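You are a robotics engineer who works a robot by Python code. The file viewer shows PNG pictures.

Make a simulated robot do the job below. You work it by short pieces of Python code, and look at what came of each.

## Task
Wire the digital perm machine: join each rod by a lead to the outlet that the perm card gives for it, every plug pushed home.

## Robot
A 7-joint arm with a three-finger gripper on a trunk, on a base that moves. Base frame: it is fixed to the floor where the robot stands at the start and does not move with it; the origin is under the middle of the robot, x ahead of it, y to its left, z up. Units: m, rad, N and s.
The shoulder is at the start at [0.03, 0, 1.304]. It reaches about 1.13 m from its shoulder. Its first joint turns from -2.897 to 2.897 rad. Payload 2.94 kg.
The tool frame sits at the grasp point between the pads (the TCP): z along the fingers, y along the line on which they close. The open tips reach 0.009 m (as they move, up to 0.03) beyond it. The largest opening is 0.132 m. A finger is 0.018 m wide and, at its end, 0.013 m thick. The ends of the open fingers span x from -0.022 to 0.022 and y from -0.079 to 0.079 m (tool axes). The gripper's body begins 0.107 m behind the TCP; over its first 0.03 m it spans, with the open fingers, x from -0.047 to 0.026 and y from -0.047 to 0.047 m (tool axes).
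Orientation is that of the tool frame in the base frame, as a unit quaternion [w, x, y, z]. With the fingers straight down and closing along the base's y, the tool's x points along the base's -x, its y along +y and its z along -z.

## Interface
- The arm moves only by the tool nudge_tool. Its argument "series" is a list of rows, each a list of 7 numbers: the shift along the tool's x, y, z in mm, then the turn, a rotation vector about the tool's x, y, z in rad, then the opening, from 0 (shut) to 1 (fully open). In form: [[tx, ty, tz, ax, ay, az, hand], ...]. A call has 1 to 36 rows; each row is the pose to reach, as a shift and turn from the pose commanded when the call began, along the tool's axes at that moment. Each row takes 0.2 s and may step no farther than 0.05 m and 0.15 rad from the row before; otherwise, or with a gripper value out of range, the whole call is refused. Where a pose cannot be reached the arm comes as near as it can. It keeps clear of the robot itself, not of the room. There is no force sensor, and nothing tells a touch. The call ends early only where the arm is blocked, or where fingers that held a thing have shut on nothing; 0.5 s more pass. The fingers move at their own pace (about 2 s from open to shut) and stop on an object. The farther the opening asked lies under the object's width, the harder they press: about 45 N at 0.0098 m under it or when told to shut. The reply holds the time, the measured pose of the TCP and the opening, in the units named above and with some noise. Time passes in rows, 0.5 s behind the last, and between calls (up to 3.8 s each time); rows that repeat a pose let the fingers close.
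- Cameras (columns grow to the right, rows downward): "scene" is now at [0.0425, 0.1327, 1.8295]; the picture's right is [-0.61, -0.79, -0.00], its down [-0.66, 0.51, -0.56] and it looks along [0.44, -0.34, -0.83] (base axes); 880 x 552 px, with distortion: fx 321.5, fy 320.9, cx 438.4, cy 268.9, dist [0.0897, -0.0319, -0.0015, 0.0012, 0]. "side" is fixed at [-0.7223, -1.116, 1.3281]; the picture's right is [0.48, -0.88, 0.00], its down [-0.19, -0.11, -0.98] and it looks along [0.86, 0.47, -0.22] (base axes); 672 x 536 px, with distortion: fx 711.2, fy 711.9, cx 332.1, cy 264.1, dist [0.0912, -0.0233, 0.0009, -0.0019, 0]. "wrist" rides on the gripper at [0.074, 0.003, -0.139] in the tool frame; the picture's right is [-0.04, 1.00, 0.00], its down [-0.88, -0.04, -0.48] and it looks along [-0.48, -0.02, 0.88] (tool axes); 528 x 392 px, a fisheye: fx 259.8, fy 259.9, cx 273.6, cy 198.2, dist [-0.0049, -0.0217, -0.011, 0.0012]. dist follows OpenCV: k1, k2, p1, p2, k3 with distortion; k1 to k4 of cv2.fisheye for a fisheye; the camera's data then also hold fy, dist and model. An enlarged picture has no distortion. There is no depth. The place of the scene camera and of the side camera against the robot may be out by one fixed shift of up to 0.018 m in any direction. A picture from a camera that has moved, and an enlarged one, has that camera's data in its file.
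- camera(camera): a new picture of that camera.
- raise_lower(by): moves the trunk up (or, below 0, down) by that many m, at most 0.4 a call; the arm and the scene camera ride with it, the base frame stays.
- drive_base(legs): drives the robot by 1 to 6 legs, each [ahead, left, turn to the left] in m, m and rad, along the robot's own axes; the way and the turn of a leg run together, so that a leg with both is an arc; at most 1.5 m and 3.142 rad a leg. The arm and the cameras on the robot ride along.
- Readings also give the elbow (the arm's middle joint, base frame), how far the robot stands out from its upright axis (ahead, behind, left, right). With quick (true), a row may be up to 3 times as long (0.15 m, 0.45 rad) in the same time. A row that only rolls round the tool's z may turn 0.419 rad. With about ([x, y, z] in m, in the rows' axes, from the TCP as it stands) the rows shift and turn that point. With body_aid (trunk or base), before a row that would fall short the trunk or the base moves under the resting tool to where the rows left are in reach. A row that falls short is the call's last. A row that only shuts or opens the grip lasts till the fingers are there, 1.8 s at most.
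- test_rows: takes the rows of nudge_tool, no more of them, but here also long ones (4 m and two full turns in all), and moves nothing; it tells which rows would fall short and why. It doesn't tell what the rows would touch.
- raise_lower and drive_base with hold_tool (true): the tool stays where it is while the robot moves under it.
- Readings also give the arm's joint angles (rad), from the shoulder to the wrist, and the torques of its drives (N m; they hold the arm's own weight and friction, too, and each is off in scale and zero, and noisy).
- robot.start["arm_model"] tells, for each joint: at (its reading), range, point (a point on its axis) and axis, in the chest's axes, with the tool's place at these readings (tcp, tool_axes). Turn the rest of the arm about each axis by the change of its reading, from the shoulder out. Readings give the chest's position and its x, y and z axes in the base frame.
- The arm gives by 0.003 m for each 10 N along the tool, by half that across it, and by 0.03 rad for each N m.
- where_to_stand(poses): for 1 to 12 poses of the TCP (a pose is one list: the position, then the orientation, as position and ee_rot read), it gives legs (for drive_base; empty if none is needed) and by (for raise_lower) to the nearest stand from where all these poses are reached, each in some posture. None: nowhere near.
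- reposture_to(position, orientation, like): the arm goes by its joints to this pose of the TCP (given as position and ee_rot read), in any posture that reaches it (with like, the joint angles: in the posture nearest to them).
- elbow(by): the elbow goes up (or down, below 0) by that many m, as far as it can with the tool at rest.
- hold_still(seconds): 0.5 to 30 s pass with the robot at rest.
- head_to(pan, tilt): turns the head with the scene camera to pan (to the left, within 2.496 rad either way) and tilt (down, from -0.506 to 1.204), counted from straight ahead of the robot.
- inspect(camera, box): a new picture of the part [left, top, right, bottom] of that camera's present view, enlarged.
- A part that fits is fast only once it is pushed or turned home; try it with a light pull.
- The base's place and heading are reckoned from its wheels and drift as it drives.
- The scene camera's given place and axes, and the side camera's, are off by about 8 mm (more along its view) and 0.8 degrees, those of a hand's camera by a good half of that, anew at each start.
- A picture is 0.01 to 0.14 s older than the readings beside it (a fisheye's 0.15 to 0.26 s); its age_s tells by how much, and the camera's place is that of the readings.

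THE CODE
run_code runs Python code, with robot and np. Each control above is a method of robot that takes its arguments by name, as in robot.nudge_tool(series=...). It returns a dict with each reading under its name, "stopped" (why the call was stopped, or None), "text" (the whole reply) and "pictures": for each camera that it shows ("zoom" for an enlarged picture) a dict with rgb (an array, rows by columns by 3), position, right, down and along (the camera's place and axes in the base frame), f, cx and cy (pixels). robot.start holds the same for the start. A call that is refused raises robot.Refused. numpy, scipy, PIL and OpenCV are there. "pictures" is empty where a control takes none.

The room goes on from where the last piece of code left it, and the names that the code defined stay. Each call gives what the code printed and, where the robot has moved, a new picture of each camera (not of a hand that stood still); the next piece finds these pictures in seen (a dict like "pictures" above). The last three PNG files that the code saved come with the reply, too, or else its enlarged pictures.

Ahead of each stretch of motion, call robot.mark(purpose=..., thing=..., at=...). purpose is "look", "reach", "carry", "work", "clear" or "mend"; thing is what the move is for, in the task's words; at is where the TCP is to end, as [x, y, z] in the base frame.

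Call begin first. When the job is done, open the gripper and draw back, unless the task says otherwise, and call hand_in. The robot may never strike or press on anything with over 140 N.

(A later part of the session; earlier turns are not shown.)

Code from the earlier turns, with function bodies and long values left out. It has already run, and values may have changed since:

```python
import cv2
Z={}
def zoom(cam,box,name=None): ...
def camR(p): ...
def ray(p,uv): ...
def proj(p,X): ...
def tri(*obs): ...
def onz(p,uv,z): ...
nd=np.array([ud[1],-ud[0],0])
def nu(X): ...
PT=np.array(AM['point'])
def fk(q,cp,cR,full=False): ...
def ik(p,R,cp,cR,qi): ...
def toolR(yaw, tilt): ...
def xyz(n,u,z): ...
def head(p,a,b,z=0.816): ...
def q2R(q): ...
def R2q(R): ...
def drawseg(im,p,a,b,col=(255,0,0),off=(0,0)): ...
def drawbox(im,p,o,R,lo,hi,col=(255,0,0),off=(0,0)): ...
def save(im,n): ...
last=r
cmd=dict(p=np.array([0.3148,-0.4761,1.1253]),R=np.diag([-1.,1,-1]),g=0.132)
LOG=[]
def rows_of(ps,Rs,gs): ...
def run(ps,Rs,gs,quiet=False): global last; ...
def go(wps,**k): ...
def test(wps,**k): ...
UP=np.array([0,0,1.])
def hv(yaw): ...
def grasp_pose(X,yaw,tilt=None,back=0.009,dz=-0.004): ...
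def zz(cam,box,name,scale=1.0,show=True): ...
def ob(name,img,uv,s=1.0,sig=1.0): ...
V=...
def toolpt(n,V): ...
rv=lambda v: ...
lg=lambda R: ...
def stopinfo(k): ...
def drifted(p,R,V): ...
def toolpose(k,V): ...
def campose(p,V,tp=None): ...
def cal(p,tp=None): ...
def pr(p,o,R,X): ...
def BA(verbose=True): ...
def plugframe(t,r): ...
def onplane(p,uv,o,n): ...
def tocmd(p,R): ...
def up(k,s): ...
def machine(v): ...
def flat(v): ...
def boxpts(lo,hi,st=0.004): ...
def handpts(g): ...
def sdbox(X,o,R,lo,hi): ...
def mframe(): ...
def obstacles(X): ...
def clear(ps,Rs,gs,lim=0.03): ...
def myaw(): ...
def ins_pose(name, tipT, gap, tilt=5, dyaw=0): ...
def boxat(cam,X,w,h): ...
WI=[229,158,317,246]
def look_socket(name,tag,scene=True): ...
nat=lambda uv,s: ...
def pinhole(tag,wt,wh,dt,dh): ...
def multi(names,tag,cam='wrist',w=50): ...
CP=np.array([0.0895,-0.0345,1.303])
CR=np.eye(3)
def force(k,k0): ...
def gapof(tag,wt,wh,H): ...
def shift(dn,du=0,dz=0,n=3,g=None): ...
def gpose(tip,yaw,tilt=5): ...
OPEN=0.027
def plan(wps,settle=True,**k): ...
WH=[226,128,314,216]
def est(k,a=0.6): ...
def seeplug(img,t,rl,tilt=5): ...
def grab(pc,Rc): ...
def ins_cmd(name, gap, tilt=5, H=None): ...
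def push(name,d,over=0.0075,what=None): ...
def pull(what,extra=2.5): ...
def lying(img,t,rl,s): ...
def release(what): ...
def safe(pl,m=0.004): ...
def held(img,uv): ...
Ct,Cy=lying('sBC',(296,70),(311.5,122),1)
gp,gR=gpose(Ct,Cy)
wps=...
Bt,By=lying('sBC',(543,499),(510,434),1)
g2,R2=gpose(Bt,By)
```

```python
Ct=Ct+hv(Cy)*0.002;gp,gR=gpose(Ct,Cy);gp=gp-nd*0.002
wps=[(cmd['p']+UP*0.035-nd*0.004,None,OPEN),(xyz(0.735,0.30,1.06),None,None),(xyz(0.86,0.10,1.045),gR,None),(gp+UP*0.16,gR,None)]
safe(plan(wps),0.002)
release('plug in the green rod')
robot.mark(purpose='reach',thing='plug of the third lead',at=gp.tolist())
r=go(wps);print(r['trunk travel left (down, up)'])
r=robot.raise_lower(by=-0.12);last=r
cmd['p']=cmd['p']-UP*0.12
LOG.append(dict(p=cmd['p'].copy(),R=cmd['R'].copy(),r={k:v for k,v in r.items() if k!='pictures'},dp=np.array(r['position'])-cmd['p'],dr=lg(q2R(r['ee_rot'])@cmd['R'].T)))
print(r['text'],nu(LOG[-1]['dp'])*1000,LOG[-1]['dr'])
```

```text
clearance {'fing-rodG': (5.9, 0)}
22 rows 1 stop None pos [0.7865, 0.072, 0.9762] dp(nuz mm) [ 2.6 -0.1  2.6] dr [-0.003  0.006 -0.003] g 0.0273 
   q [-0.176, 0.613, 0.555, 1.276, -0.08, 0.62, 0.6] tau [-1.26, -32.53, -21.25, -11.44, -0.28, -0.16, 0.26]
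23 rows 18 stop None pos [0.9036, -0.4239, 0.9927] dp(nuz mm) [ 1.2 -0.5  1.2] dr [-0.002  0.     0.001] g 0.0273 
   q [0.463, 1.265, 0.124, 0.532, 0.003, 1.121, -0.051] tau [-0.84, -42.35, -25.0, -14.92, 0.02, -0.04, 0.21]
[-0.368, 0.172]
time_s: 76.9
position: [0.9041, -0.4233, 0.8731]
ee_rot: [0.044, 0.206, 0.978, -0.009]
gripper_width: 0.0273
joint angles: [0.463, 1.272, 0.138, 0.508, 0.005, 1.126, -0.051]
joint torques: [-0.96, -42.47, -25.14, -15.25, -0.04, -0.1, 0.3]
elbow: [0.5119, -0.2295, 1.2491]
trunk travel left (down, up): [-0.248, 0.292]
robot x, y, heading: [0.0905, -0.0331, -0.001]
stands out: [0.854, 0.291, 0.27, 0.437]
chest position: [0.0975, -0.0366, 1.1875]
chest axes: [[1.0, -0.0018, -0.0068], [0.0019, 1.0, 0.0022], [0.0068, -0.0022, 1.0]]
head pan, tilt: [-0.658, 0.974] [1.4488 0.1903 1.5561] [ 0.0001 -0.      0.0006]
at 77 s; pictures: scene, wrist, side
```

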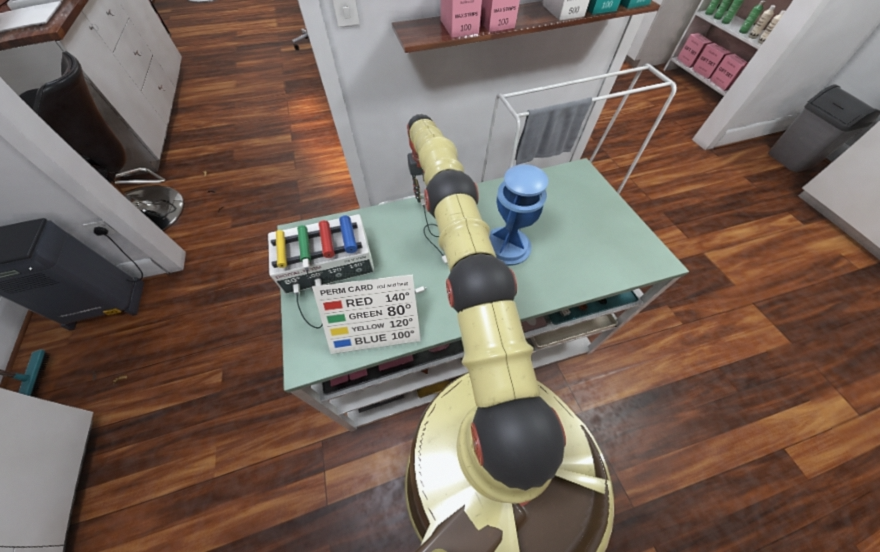

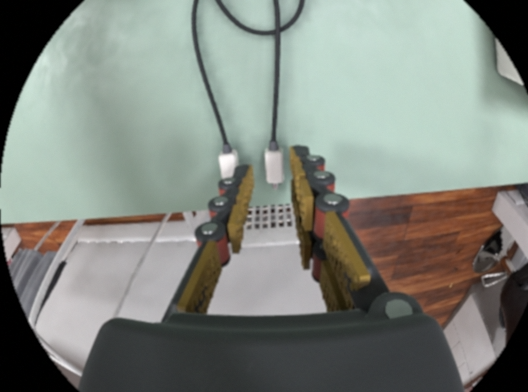

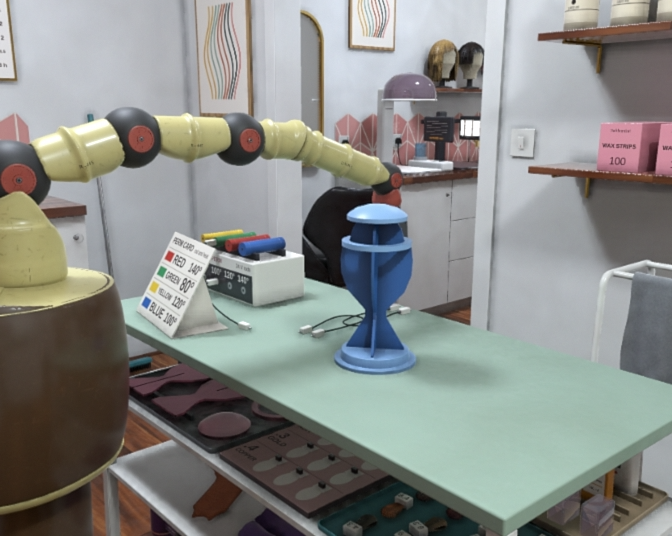

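```python
zz('wrist',WH,'wd0',2);zz('side',[375,275,435,323],'dd0',1.5)
```

```text
at 77 s; pictures: wd0.png, dd0.png
```

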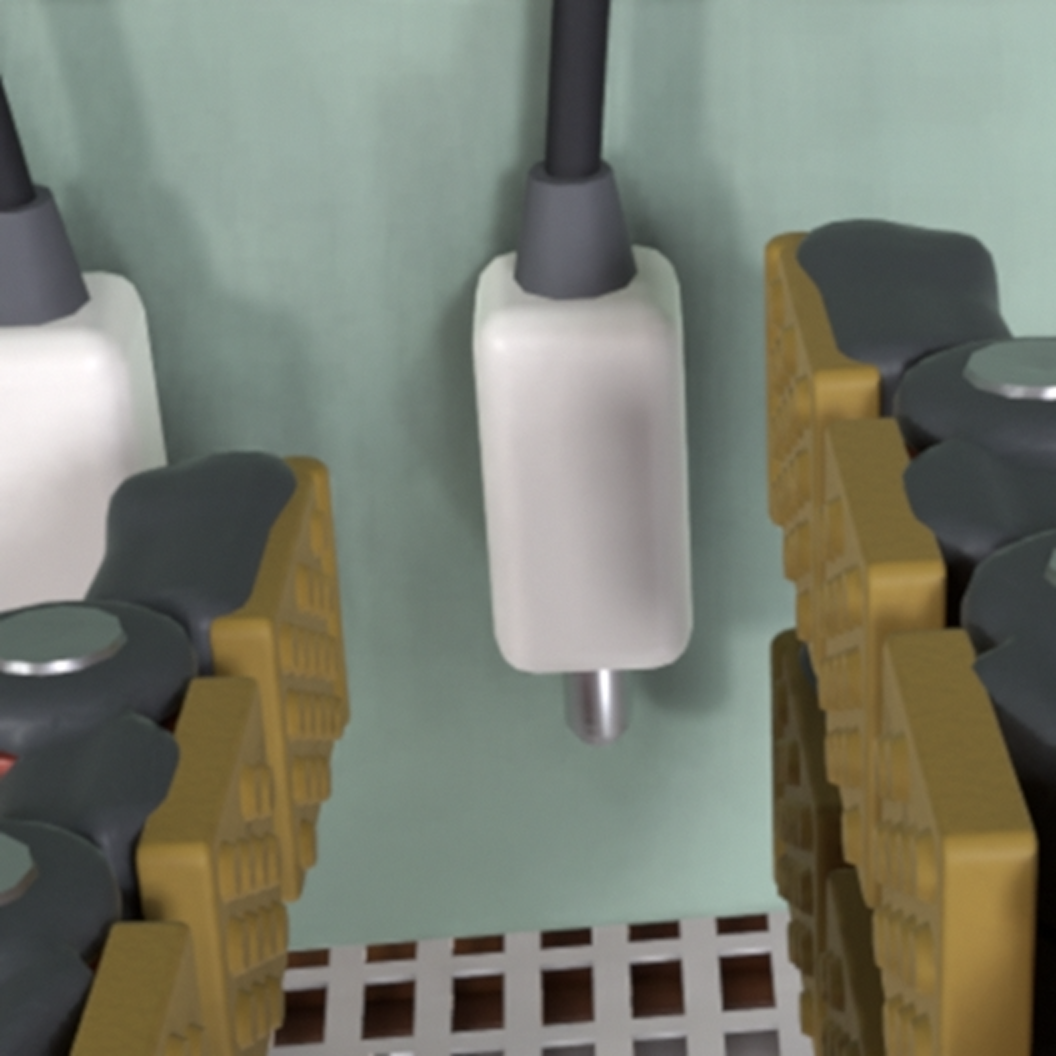

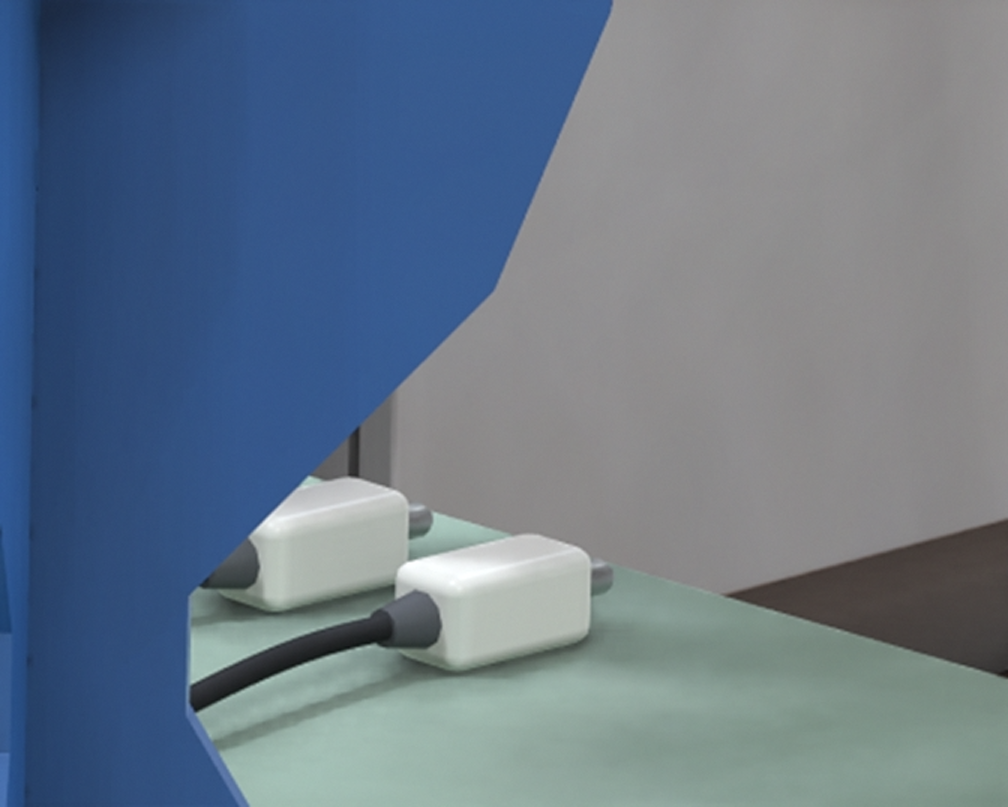

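```python
pc,Rc=seeplug('wd0',(599,714),(572,169),4)
assert np.linalg.norm((pc-cmd['p'])[:2])<0.007
r=grab(pc,Rc);print(r['trunk travel left (down, up)'])
zz('wrist',WI,'wd1',2);zz('side',[375,275,435,323],'dd1',1.5)
```

```text
tip [ 1.0287 -0.0879  0.8075] yaw -23.74 len 0.0451 move (tool mm) [-1.6  1.8 40.2] [ 0.   1.1 -0.1]
25 rows 6 stop None pos [0.9049, -0.4218, 0.833] dp(nuz mm) [-0.1  0.2  1.6] dr [ 0.005  0.003 -0.001] g 0.0154 
   q [0.461, 1.417, 0.072, 0.408, 0.009, 1.169, -0.051] tau [-1.24, -42.39, -24.67, -14.71, -0.08, 0.07, 0.33]
[-0.253, 0.287]
at 80 s; pictures: scene, wrist, side, wd1.png, dd1.png
```

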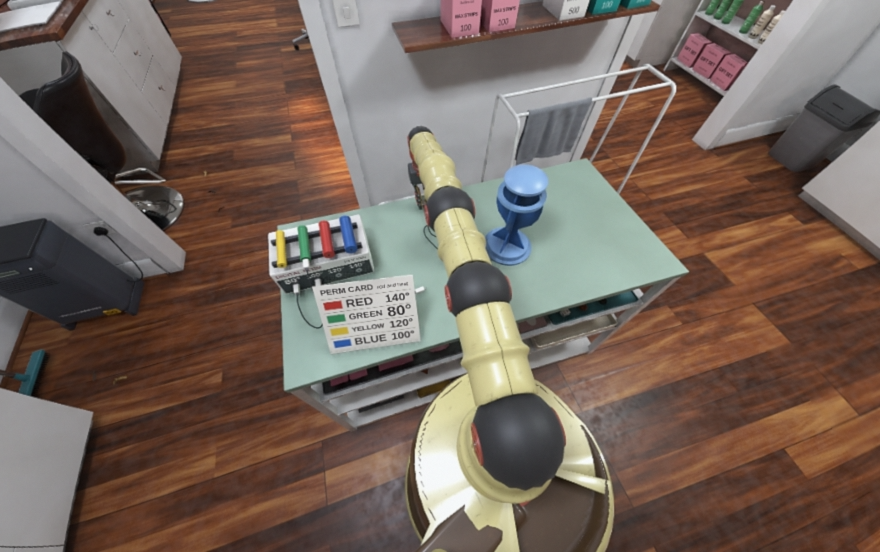

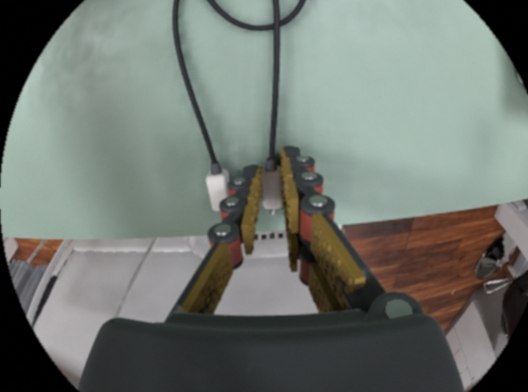

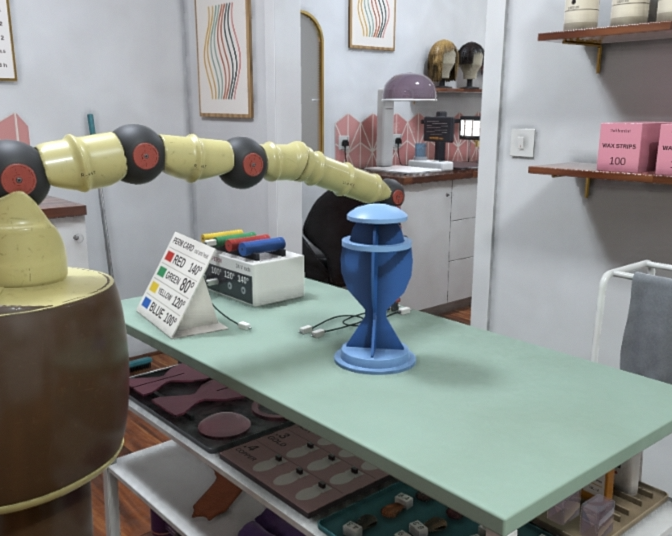

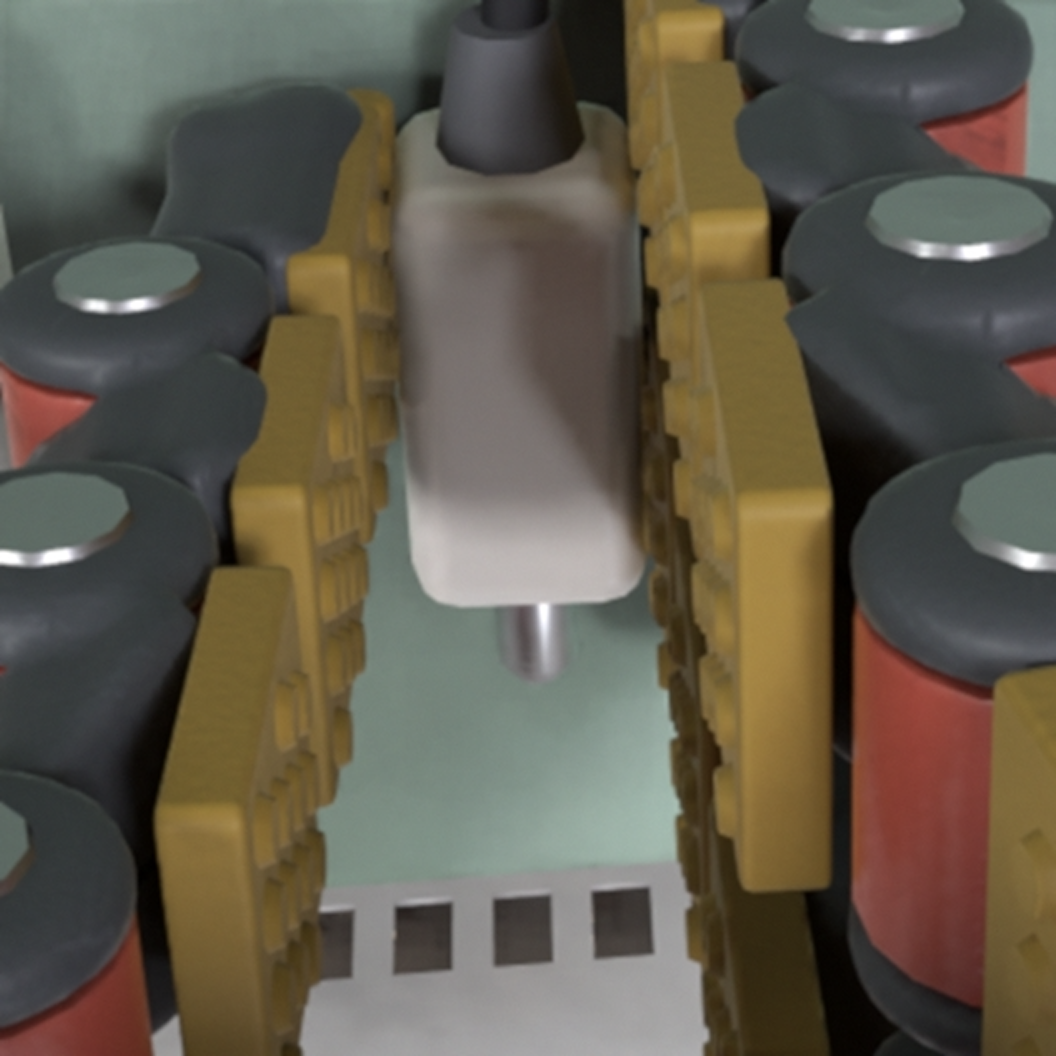

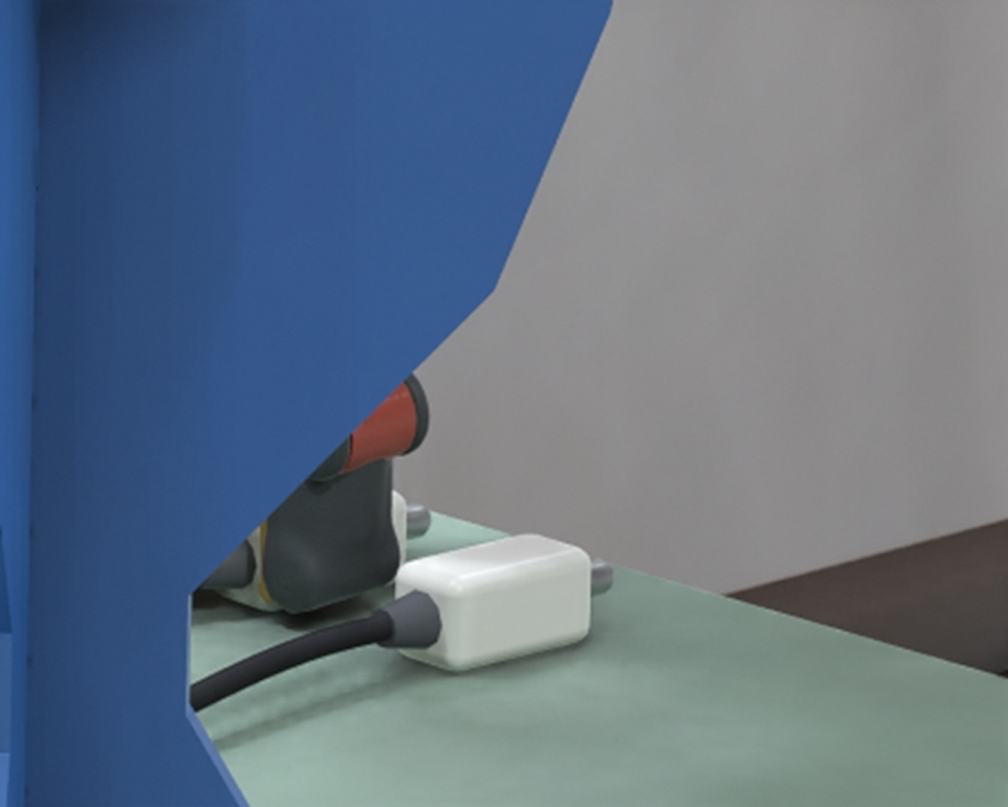

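```python
H=held('wd1',(537,643))
pi_,Ri_=ins_cmd('o120',0.003,tilt=4,H=H)
robot.mark(purpose='carry',thing='third lead, plug for the 120 degree outlet',at=pi_.tolist())
wps=[(cmd['p']+UP*0.05-nd*0.012,None,None),(xyz(0.93,-0.095,1.07),None,None),(xyz(0.885,-0.10,1.192),None,None)]
r=run(*safe(plan(wps,v=0.028)))
```

```text
H [-0.0304 -0.0001  0.0282]
clearance {}
26 rows 17 stop None pos [0.7985, -0.3981, 1.1931] dp(nuz mm) [ 1.6 -0.1  1.1] dr [ 0.005  0.003 -0.001] g 0.0154 
   q [0.497, 0.654, 0.176, 0.888, 0.01, 1.349, -0.086] tau [-0.89, -35.33, -23.49, -15.34, -0.05, -0.16, 0.26]
at 84 s; pictures: scene, wrist, side
```

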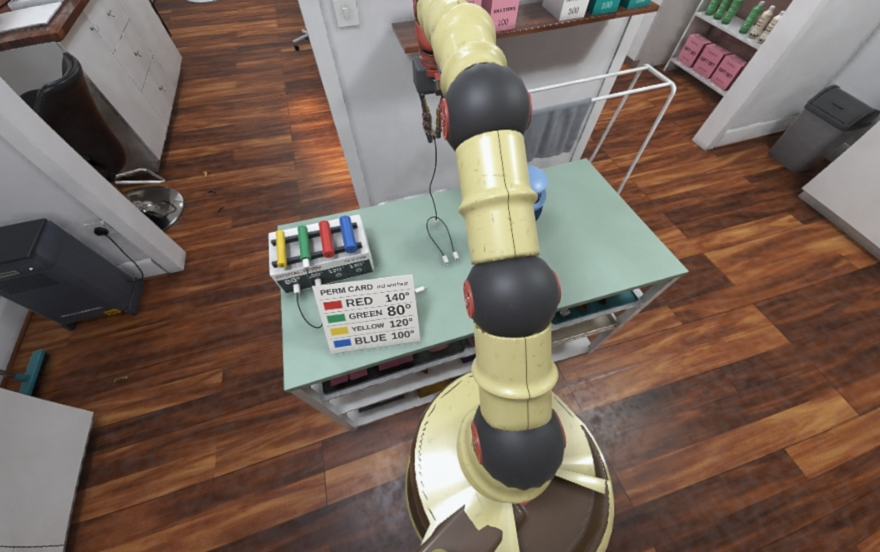

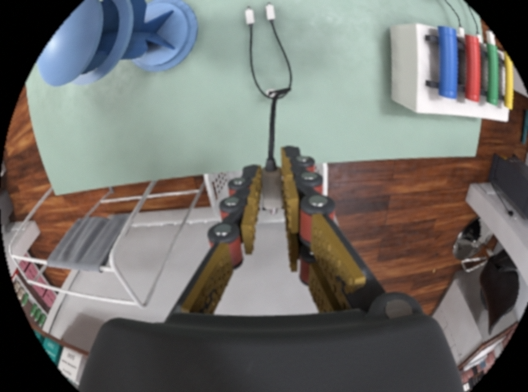

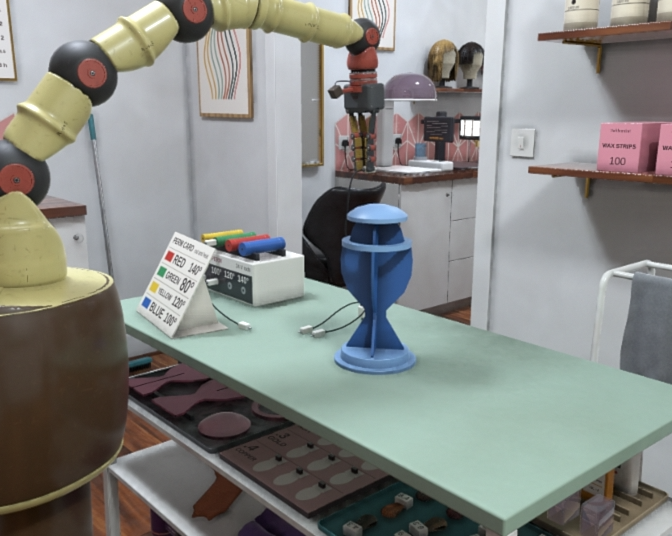

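```python
zz('wrist',[200,10,340,150],'wd2',1.6);zz('side',[280,255,400,351],'dd2',1.3);zz('scene',[390,190,490,275],'sd2')
```

```text
at 88 s; pictures: wd2.png, dd2.png, sd2.png
```

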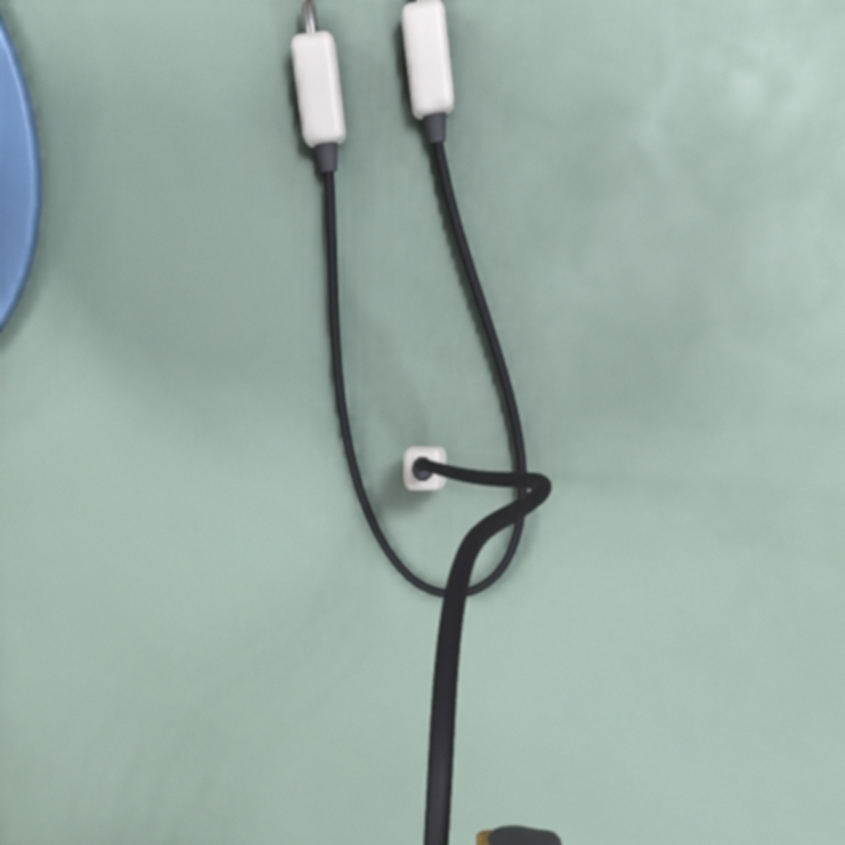

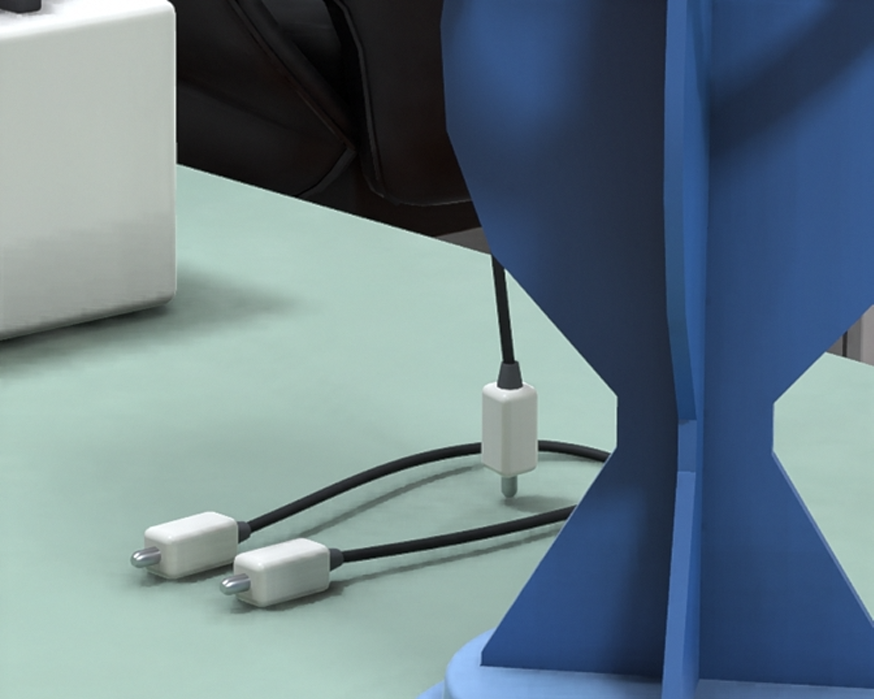

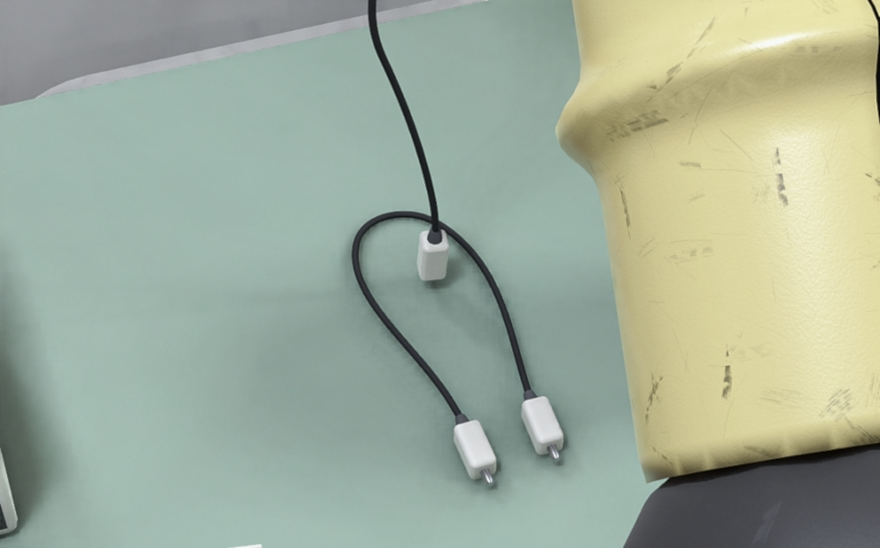

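```python
PLUGGED=['o100','o80','G'];_obst=obstacles
def obstacles(X):
    d=_obst(X);F=mframe()
    for k in PLUGGED: d['plug'+k]=sdbox(X,V[k],F,(-.045,-.0075,-.0075),(0,.0075,.0075))
    return d
wps=[(cmd['p']+UP*0.04-nd*0.01,None,None),(xyz(0.80,-0.04,1.228),Ri_,None),(xyz(0.755,-0.02,1.20),None,None),(xyz(0.75,-0.01,1.17),None,None),(xyz(0.725,0.10,1.135),None,None),(xyz(0.703,0.205,1.06),None,None),(xyz(0.698,0.268,0.97),None,None),(pi_+UP*0.045-nd*0.002,None,None),(pi_,None,None)]
r=run(*safe(plan(wps,v=0.025,rnd=0.014),0.004));k0=len(LOG)-1
look_socket('o120','d3',False)
```

```text
clearance {'fing-rodR': (17.4, 23), 'fing-box': (15.0, 30), 'cam-card': (4.9, 30), 'body-plugG': (19.3, 30), 'palm-rodR': (19.9, 30)}
27 rows 31 stop None pos [0.7542, 0.0131, 0.866] dp(nuz mm) [2.2 0.  1.1] dr [ 0.004  0.002 -0.005] g 0.0154 
   q [-0.086, 0.522, 0.6, 1.372, -0.051, 0.579, 0.49] tau [-1.01, -30.83, -20.46, -10.65, -0.06, 0.08, 0.27]
at 95 s; pictures: scene, wrist, side, wd3.png, dd3.png
```

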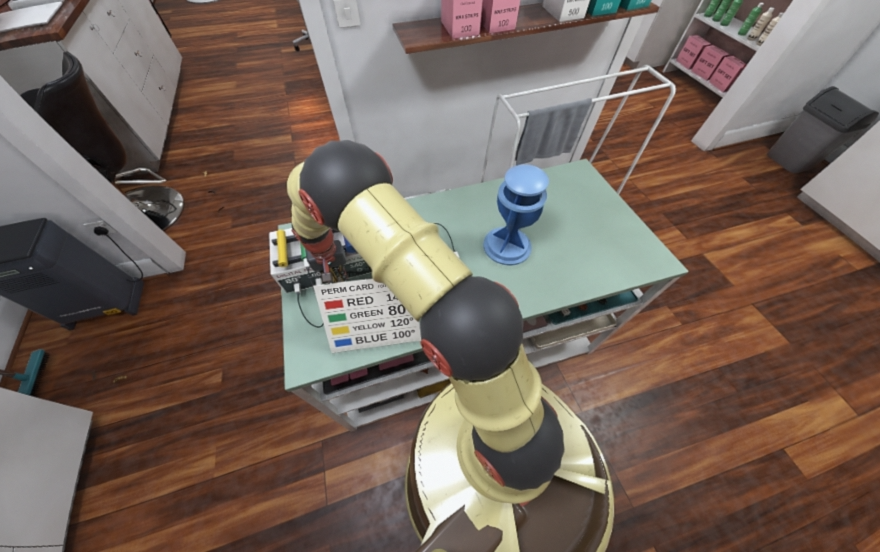

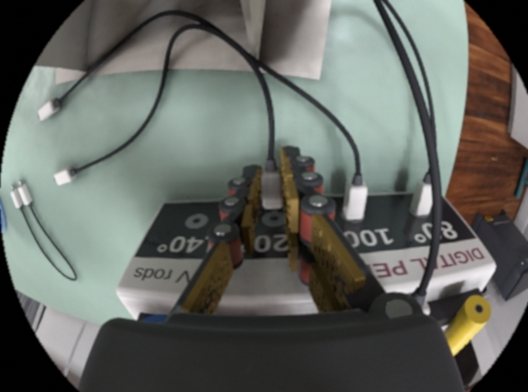

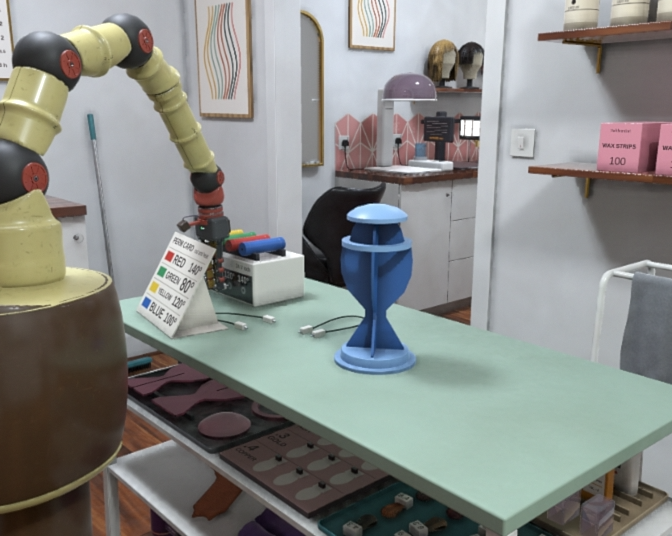

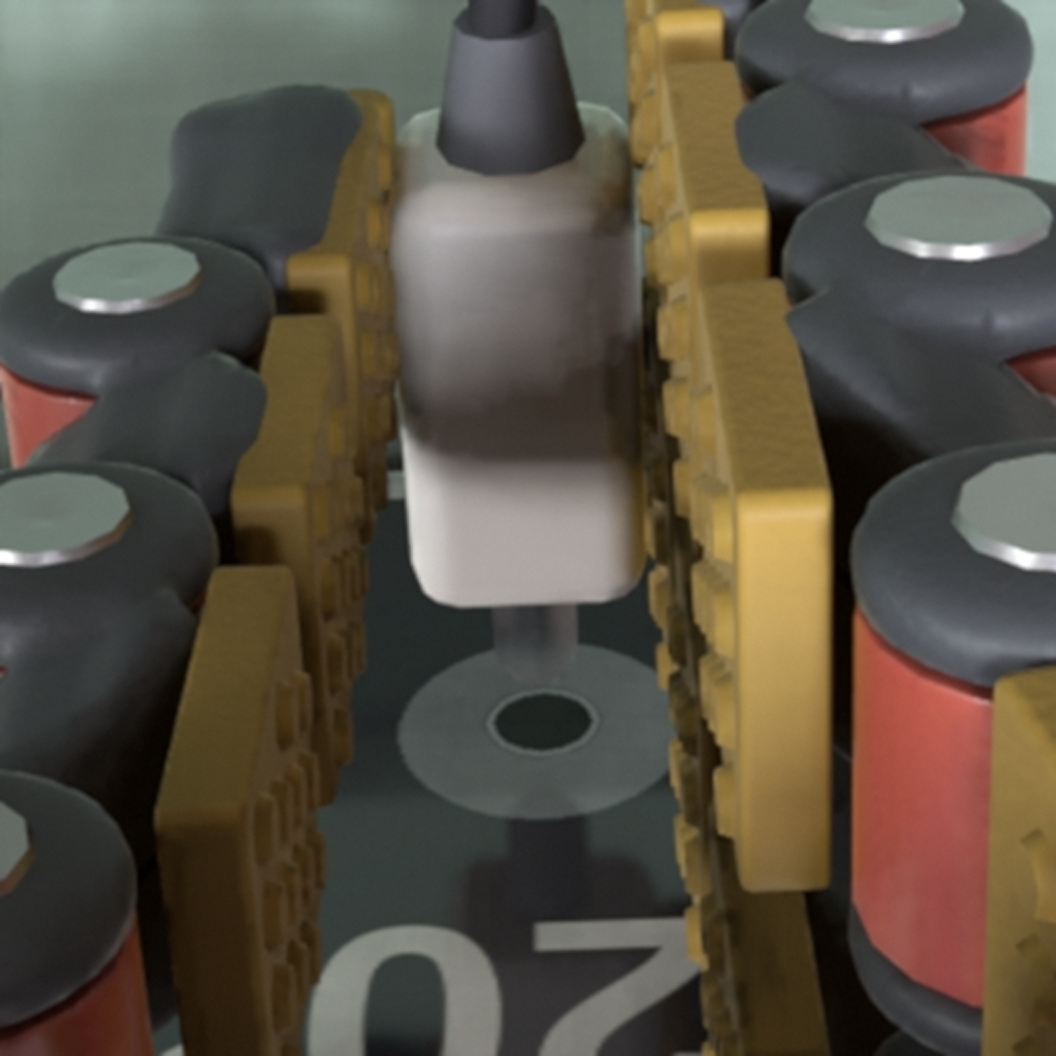

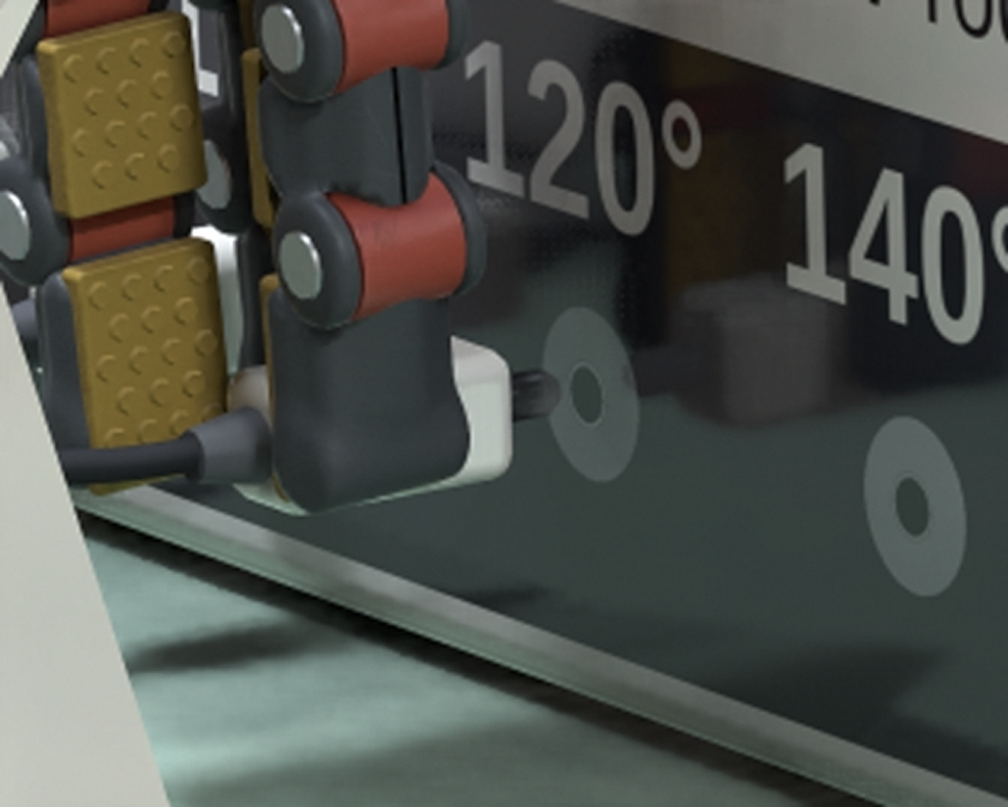

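```python
CP=np.array([0.0965,-0.033,1.187])
d=pinhole('d3',(536,644),(543,721),(537,394),(587,394))*1000
assert abs(d[1])<3 and abs(d[2])<3
r=push('o120',d,over=0.007,what='plug into the 120 degree outlet')
look_socket('o120','d4',False)
```

```text
hole - pin centre (n,u,z mm) [ 7.1129  0.1511 -0.9258] [0.0002, 0.0002] [0.0, 0.0] tip in tool [-0.0302 -0.0002  0.0277]
28 rows 10 stop None pos [0.7672, 0.0093, 0.865] dp(nuz mm) [-5.9  1.   1. ] dr [ 0.006  0.016 -0.001] g 0.0154 
   q [-0.072, 0.571, 0.576, 1.319, -0.035, 0.623, 0.457] tau [6.91, -33.62, -26.27, -18.87, -2.05, -4.24, 0.43]
force [19.2 -4.4 -4. ]
at 98 s; pictures: scene, wrist, side, wd4.png, dd4.png
```

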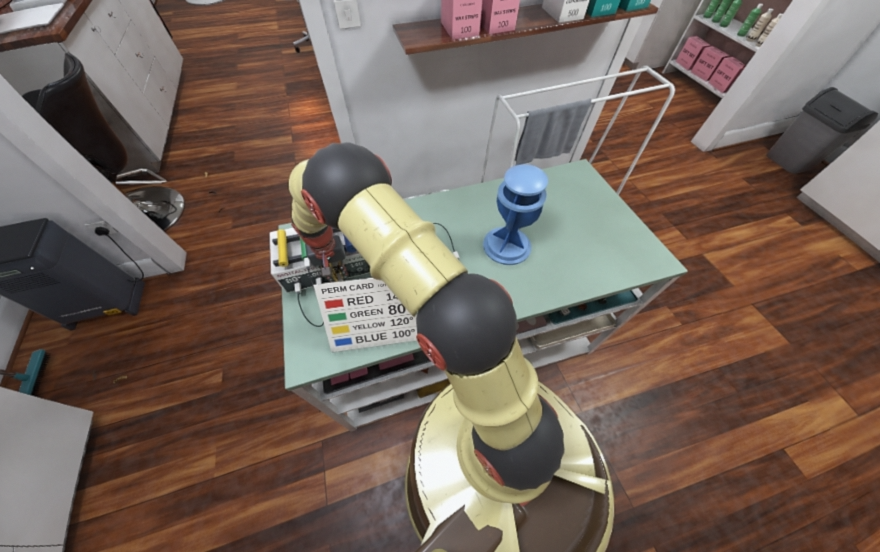

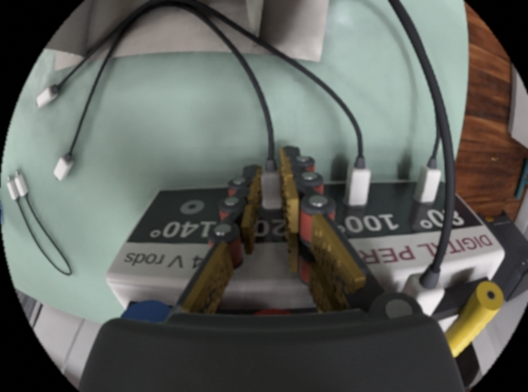

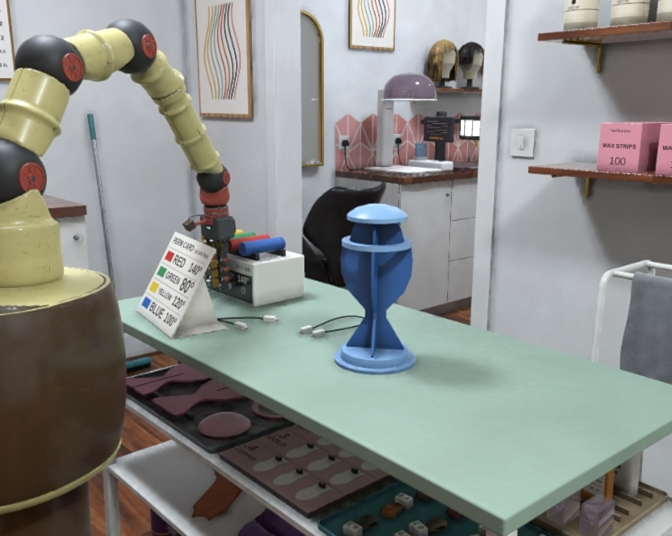

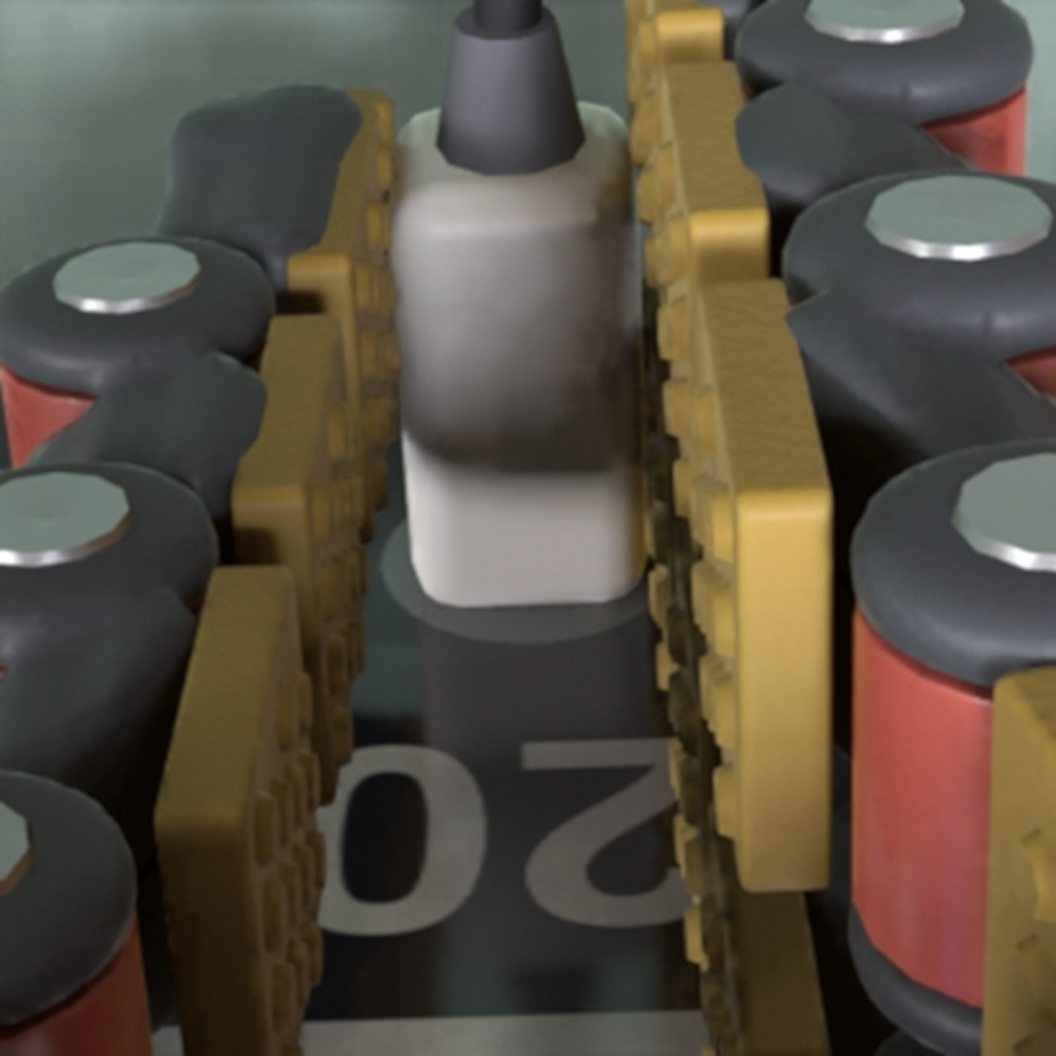

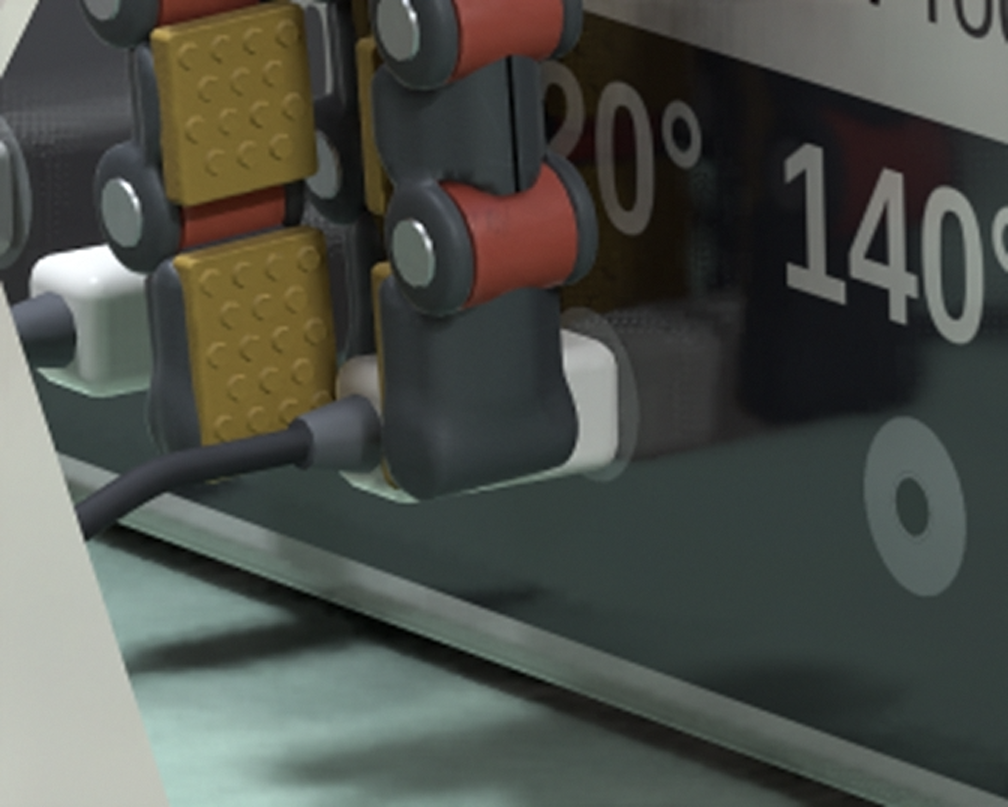

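```python
pull('plug in the 120 degree outlet',2.0)
zz('wrist',WI,'wd5',1);zz('side',[210,290,290,350],'dCt',1.5);zz('wrist',[20,0,300,200],'wCt',1.8)
```

```text
29 rows 4 stop None pos [0.767, 0.0094, 0.8646] dp(nuz mm) [4.  0.9 0.6] dr [ 0.005 -0.    -0.001] g 0.0154 
   q [-0.077, 0.55, 0.586, 1.339, -0.045, 0.597, 0.475] tau [-0.57, -32.43, -20.95, -9.76, -0.14, 1.06, 0.36]
over 8.1 held back mm 1.8 force [-3.4 -2.2  4.6]
at 99 s; pictures: scene, wrist, side, wd5.png, dCt.png, wCt.png
```

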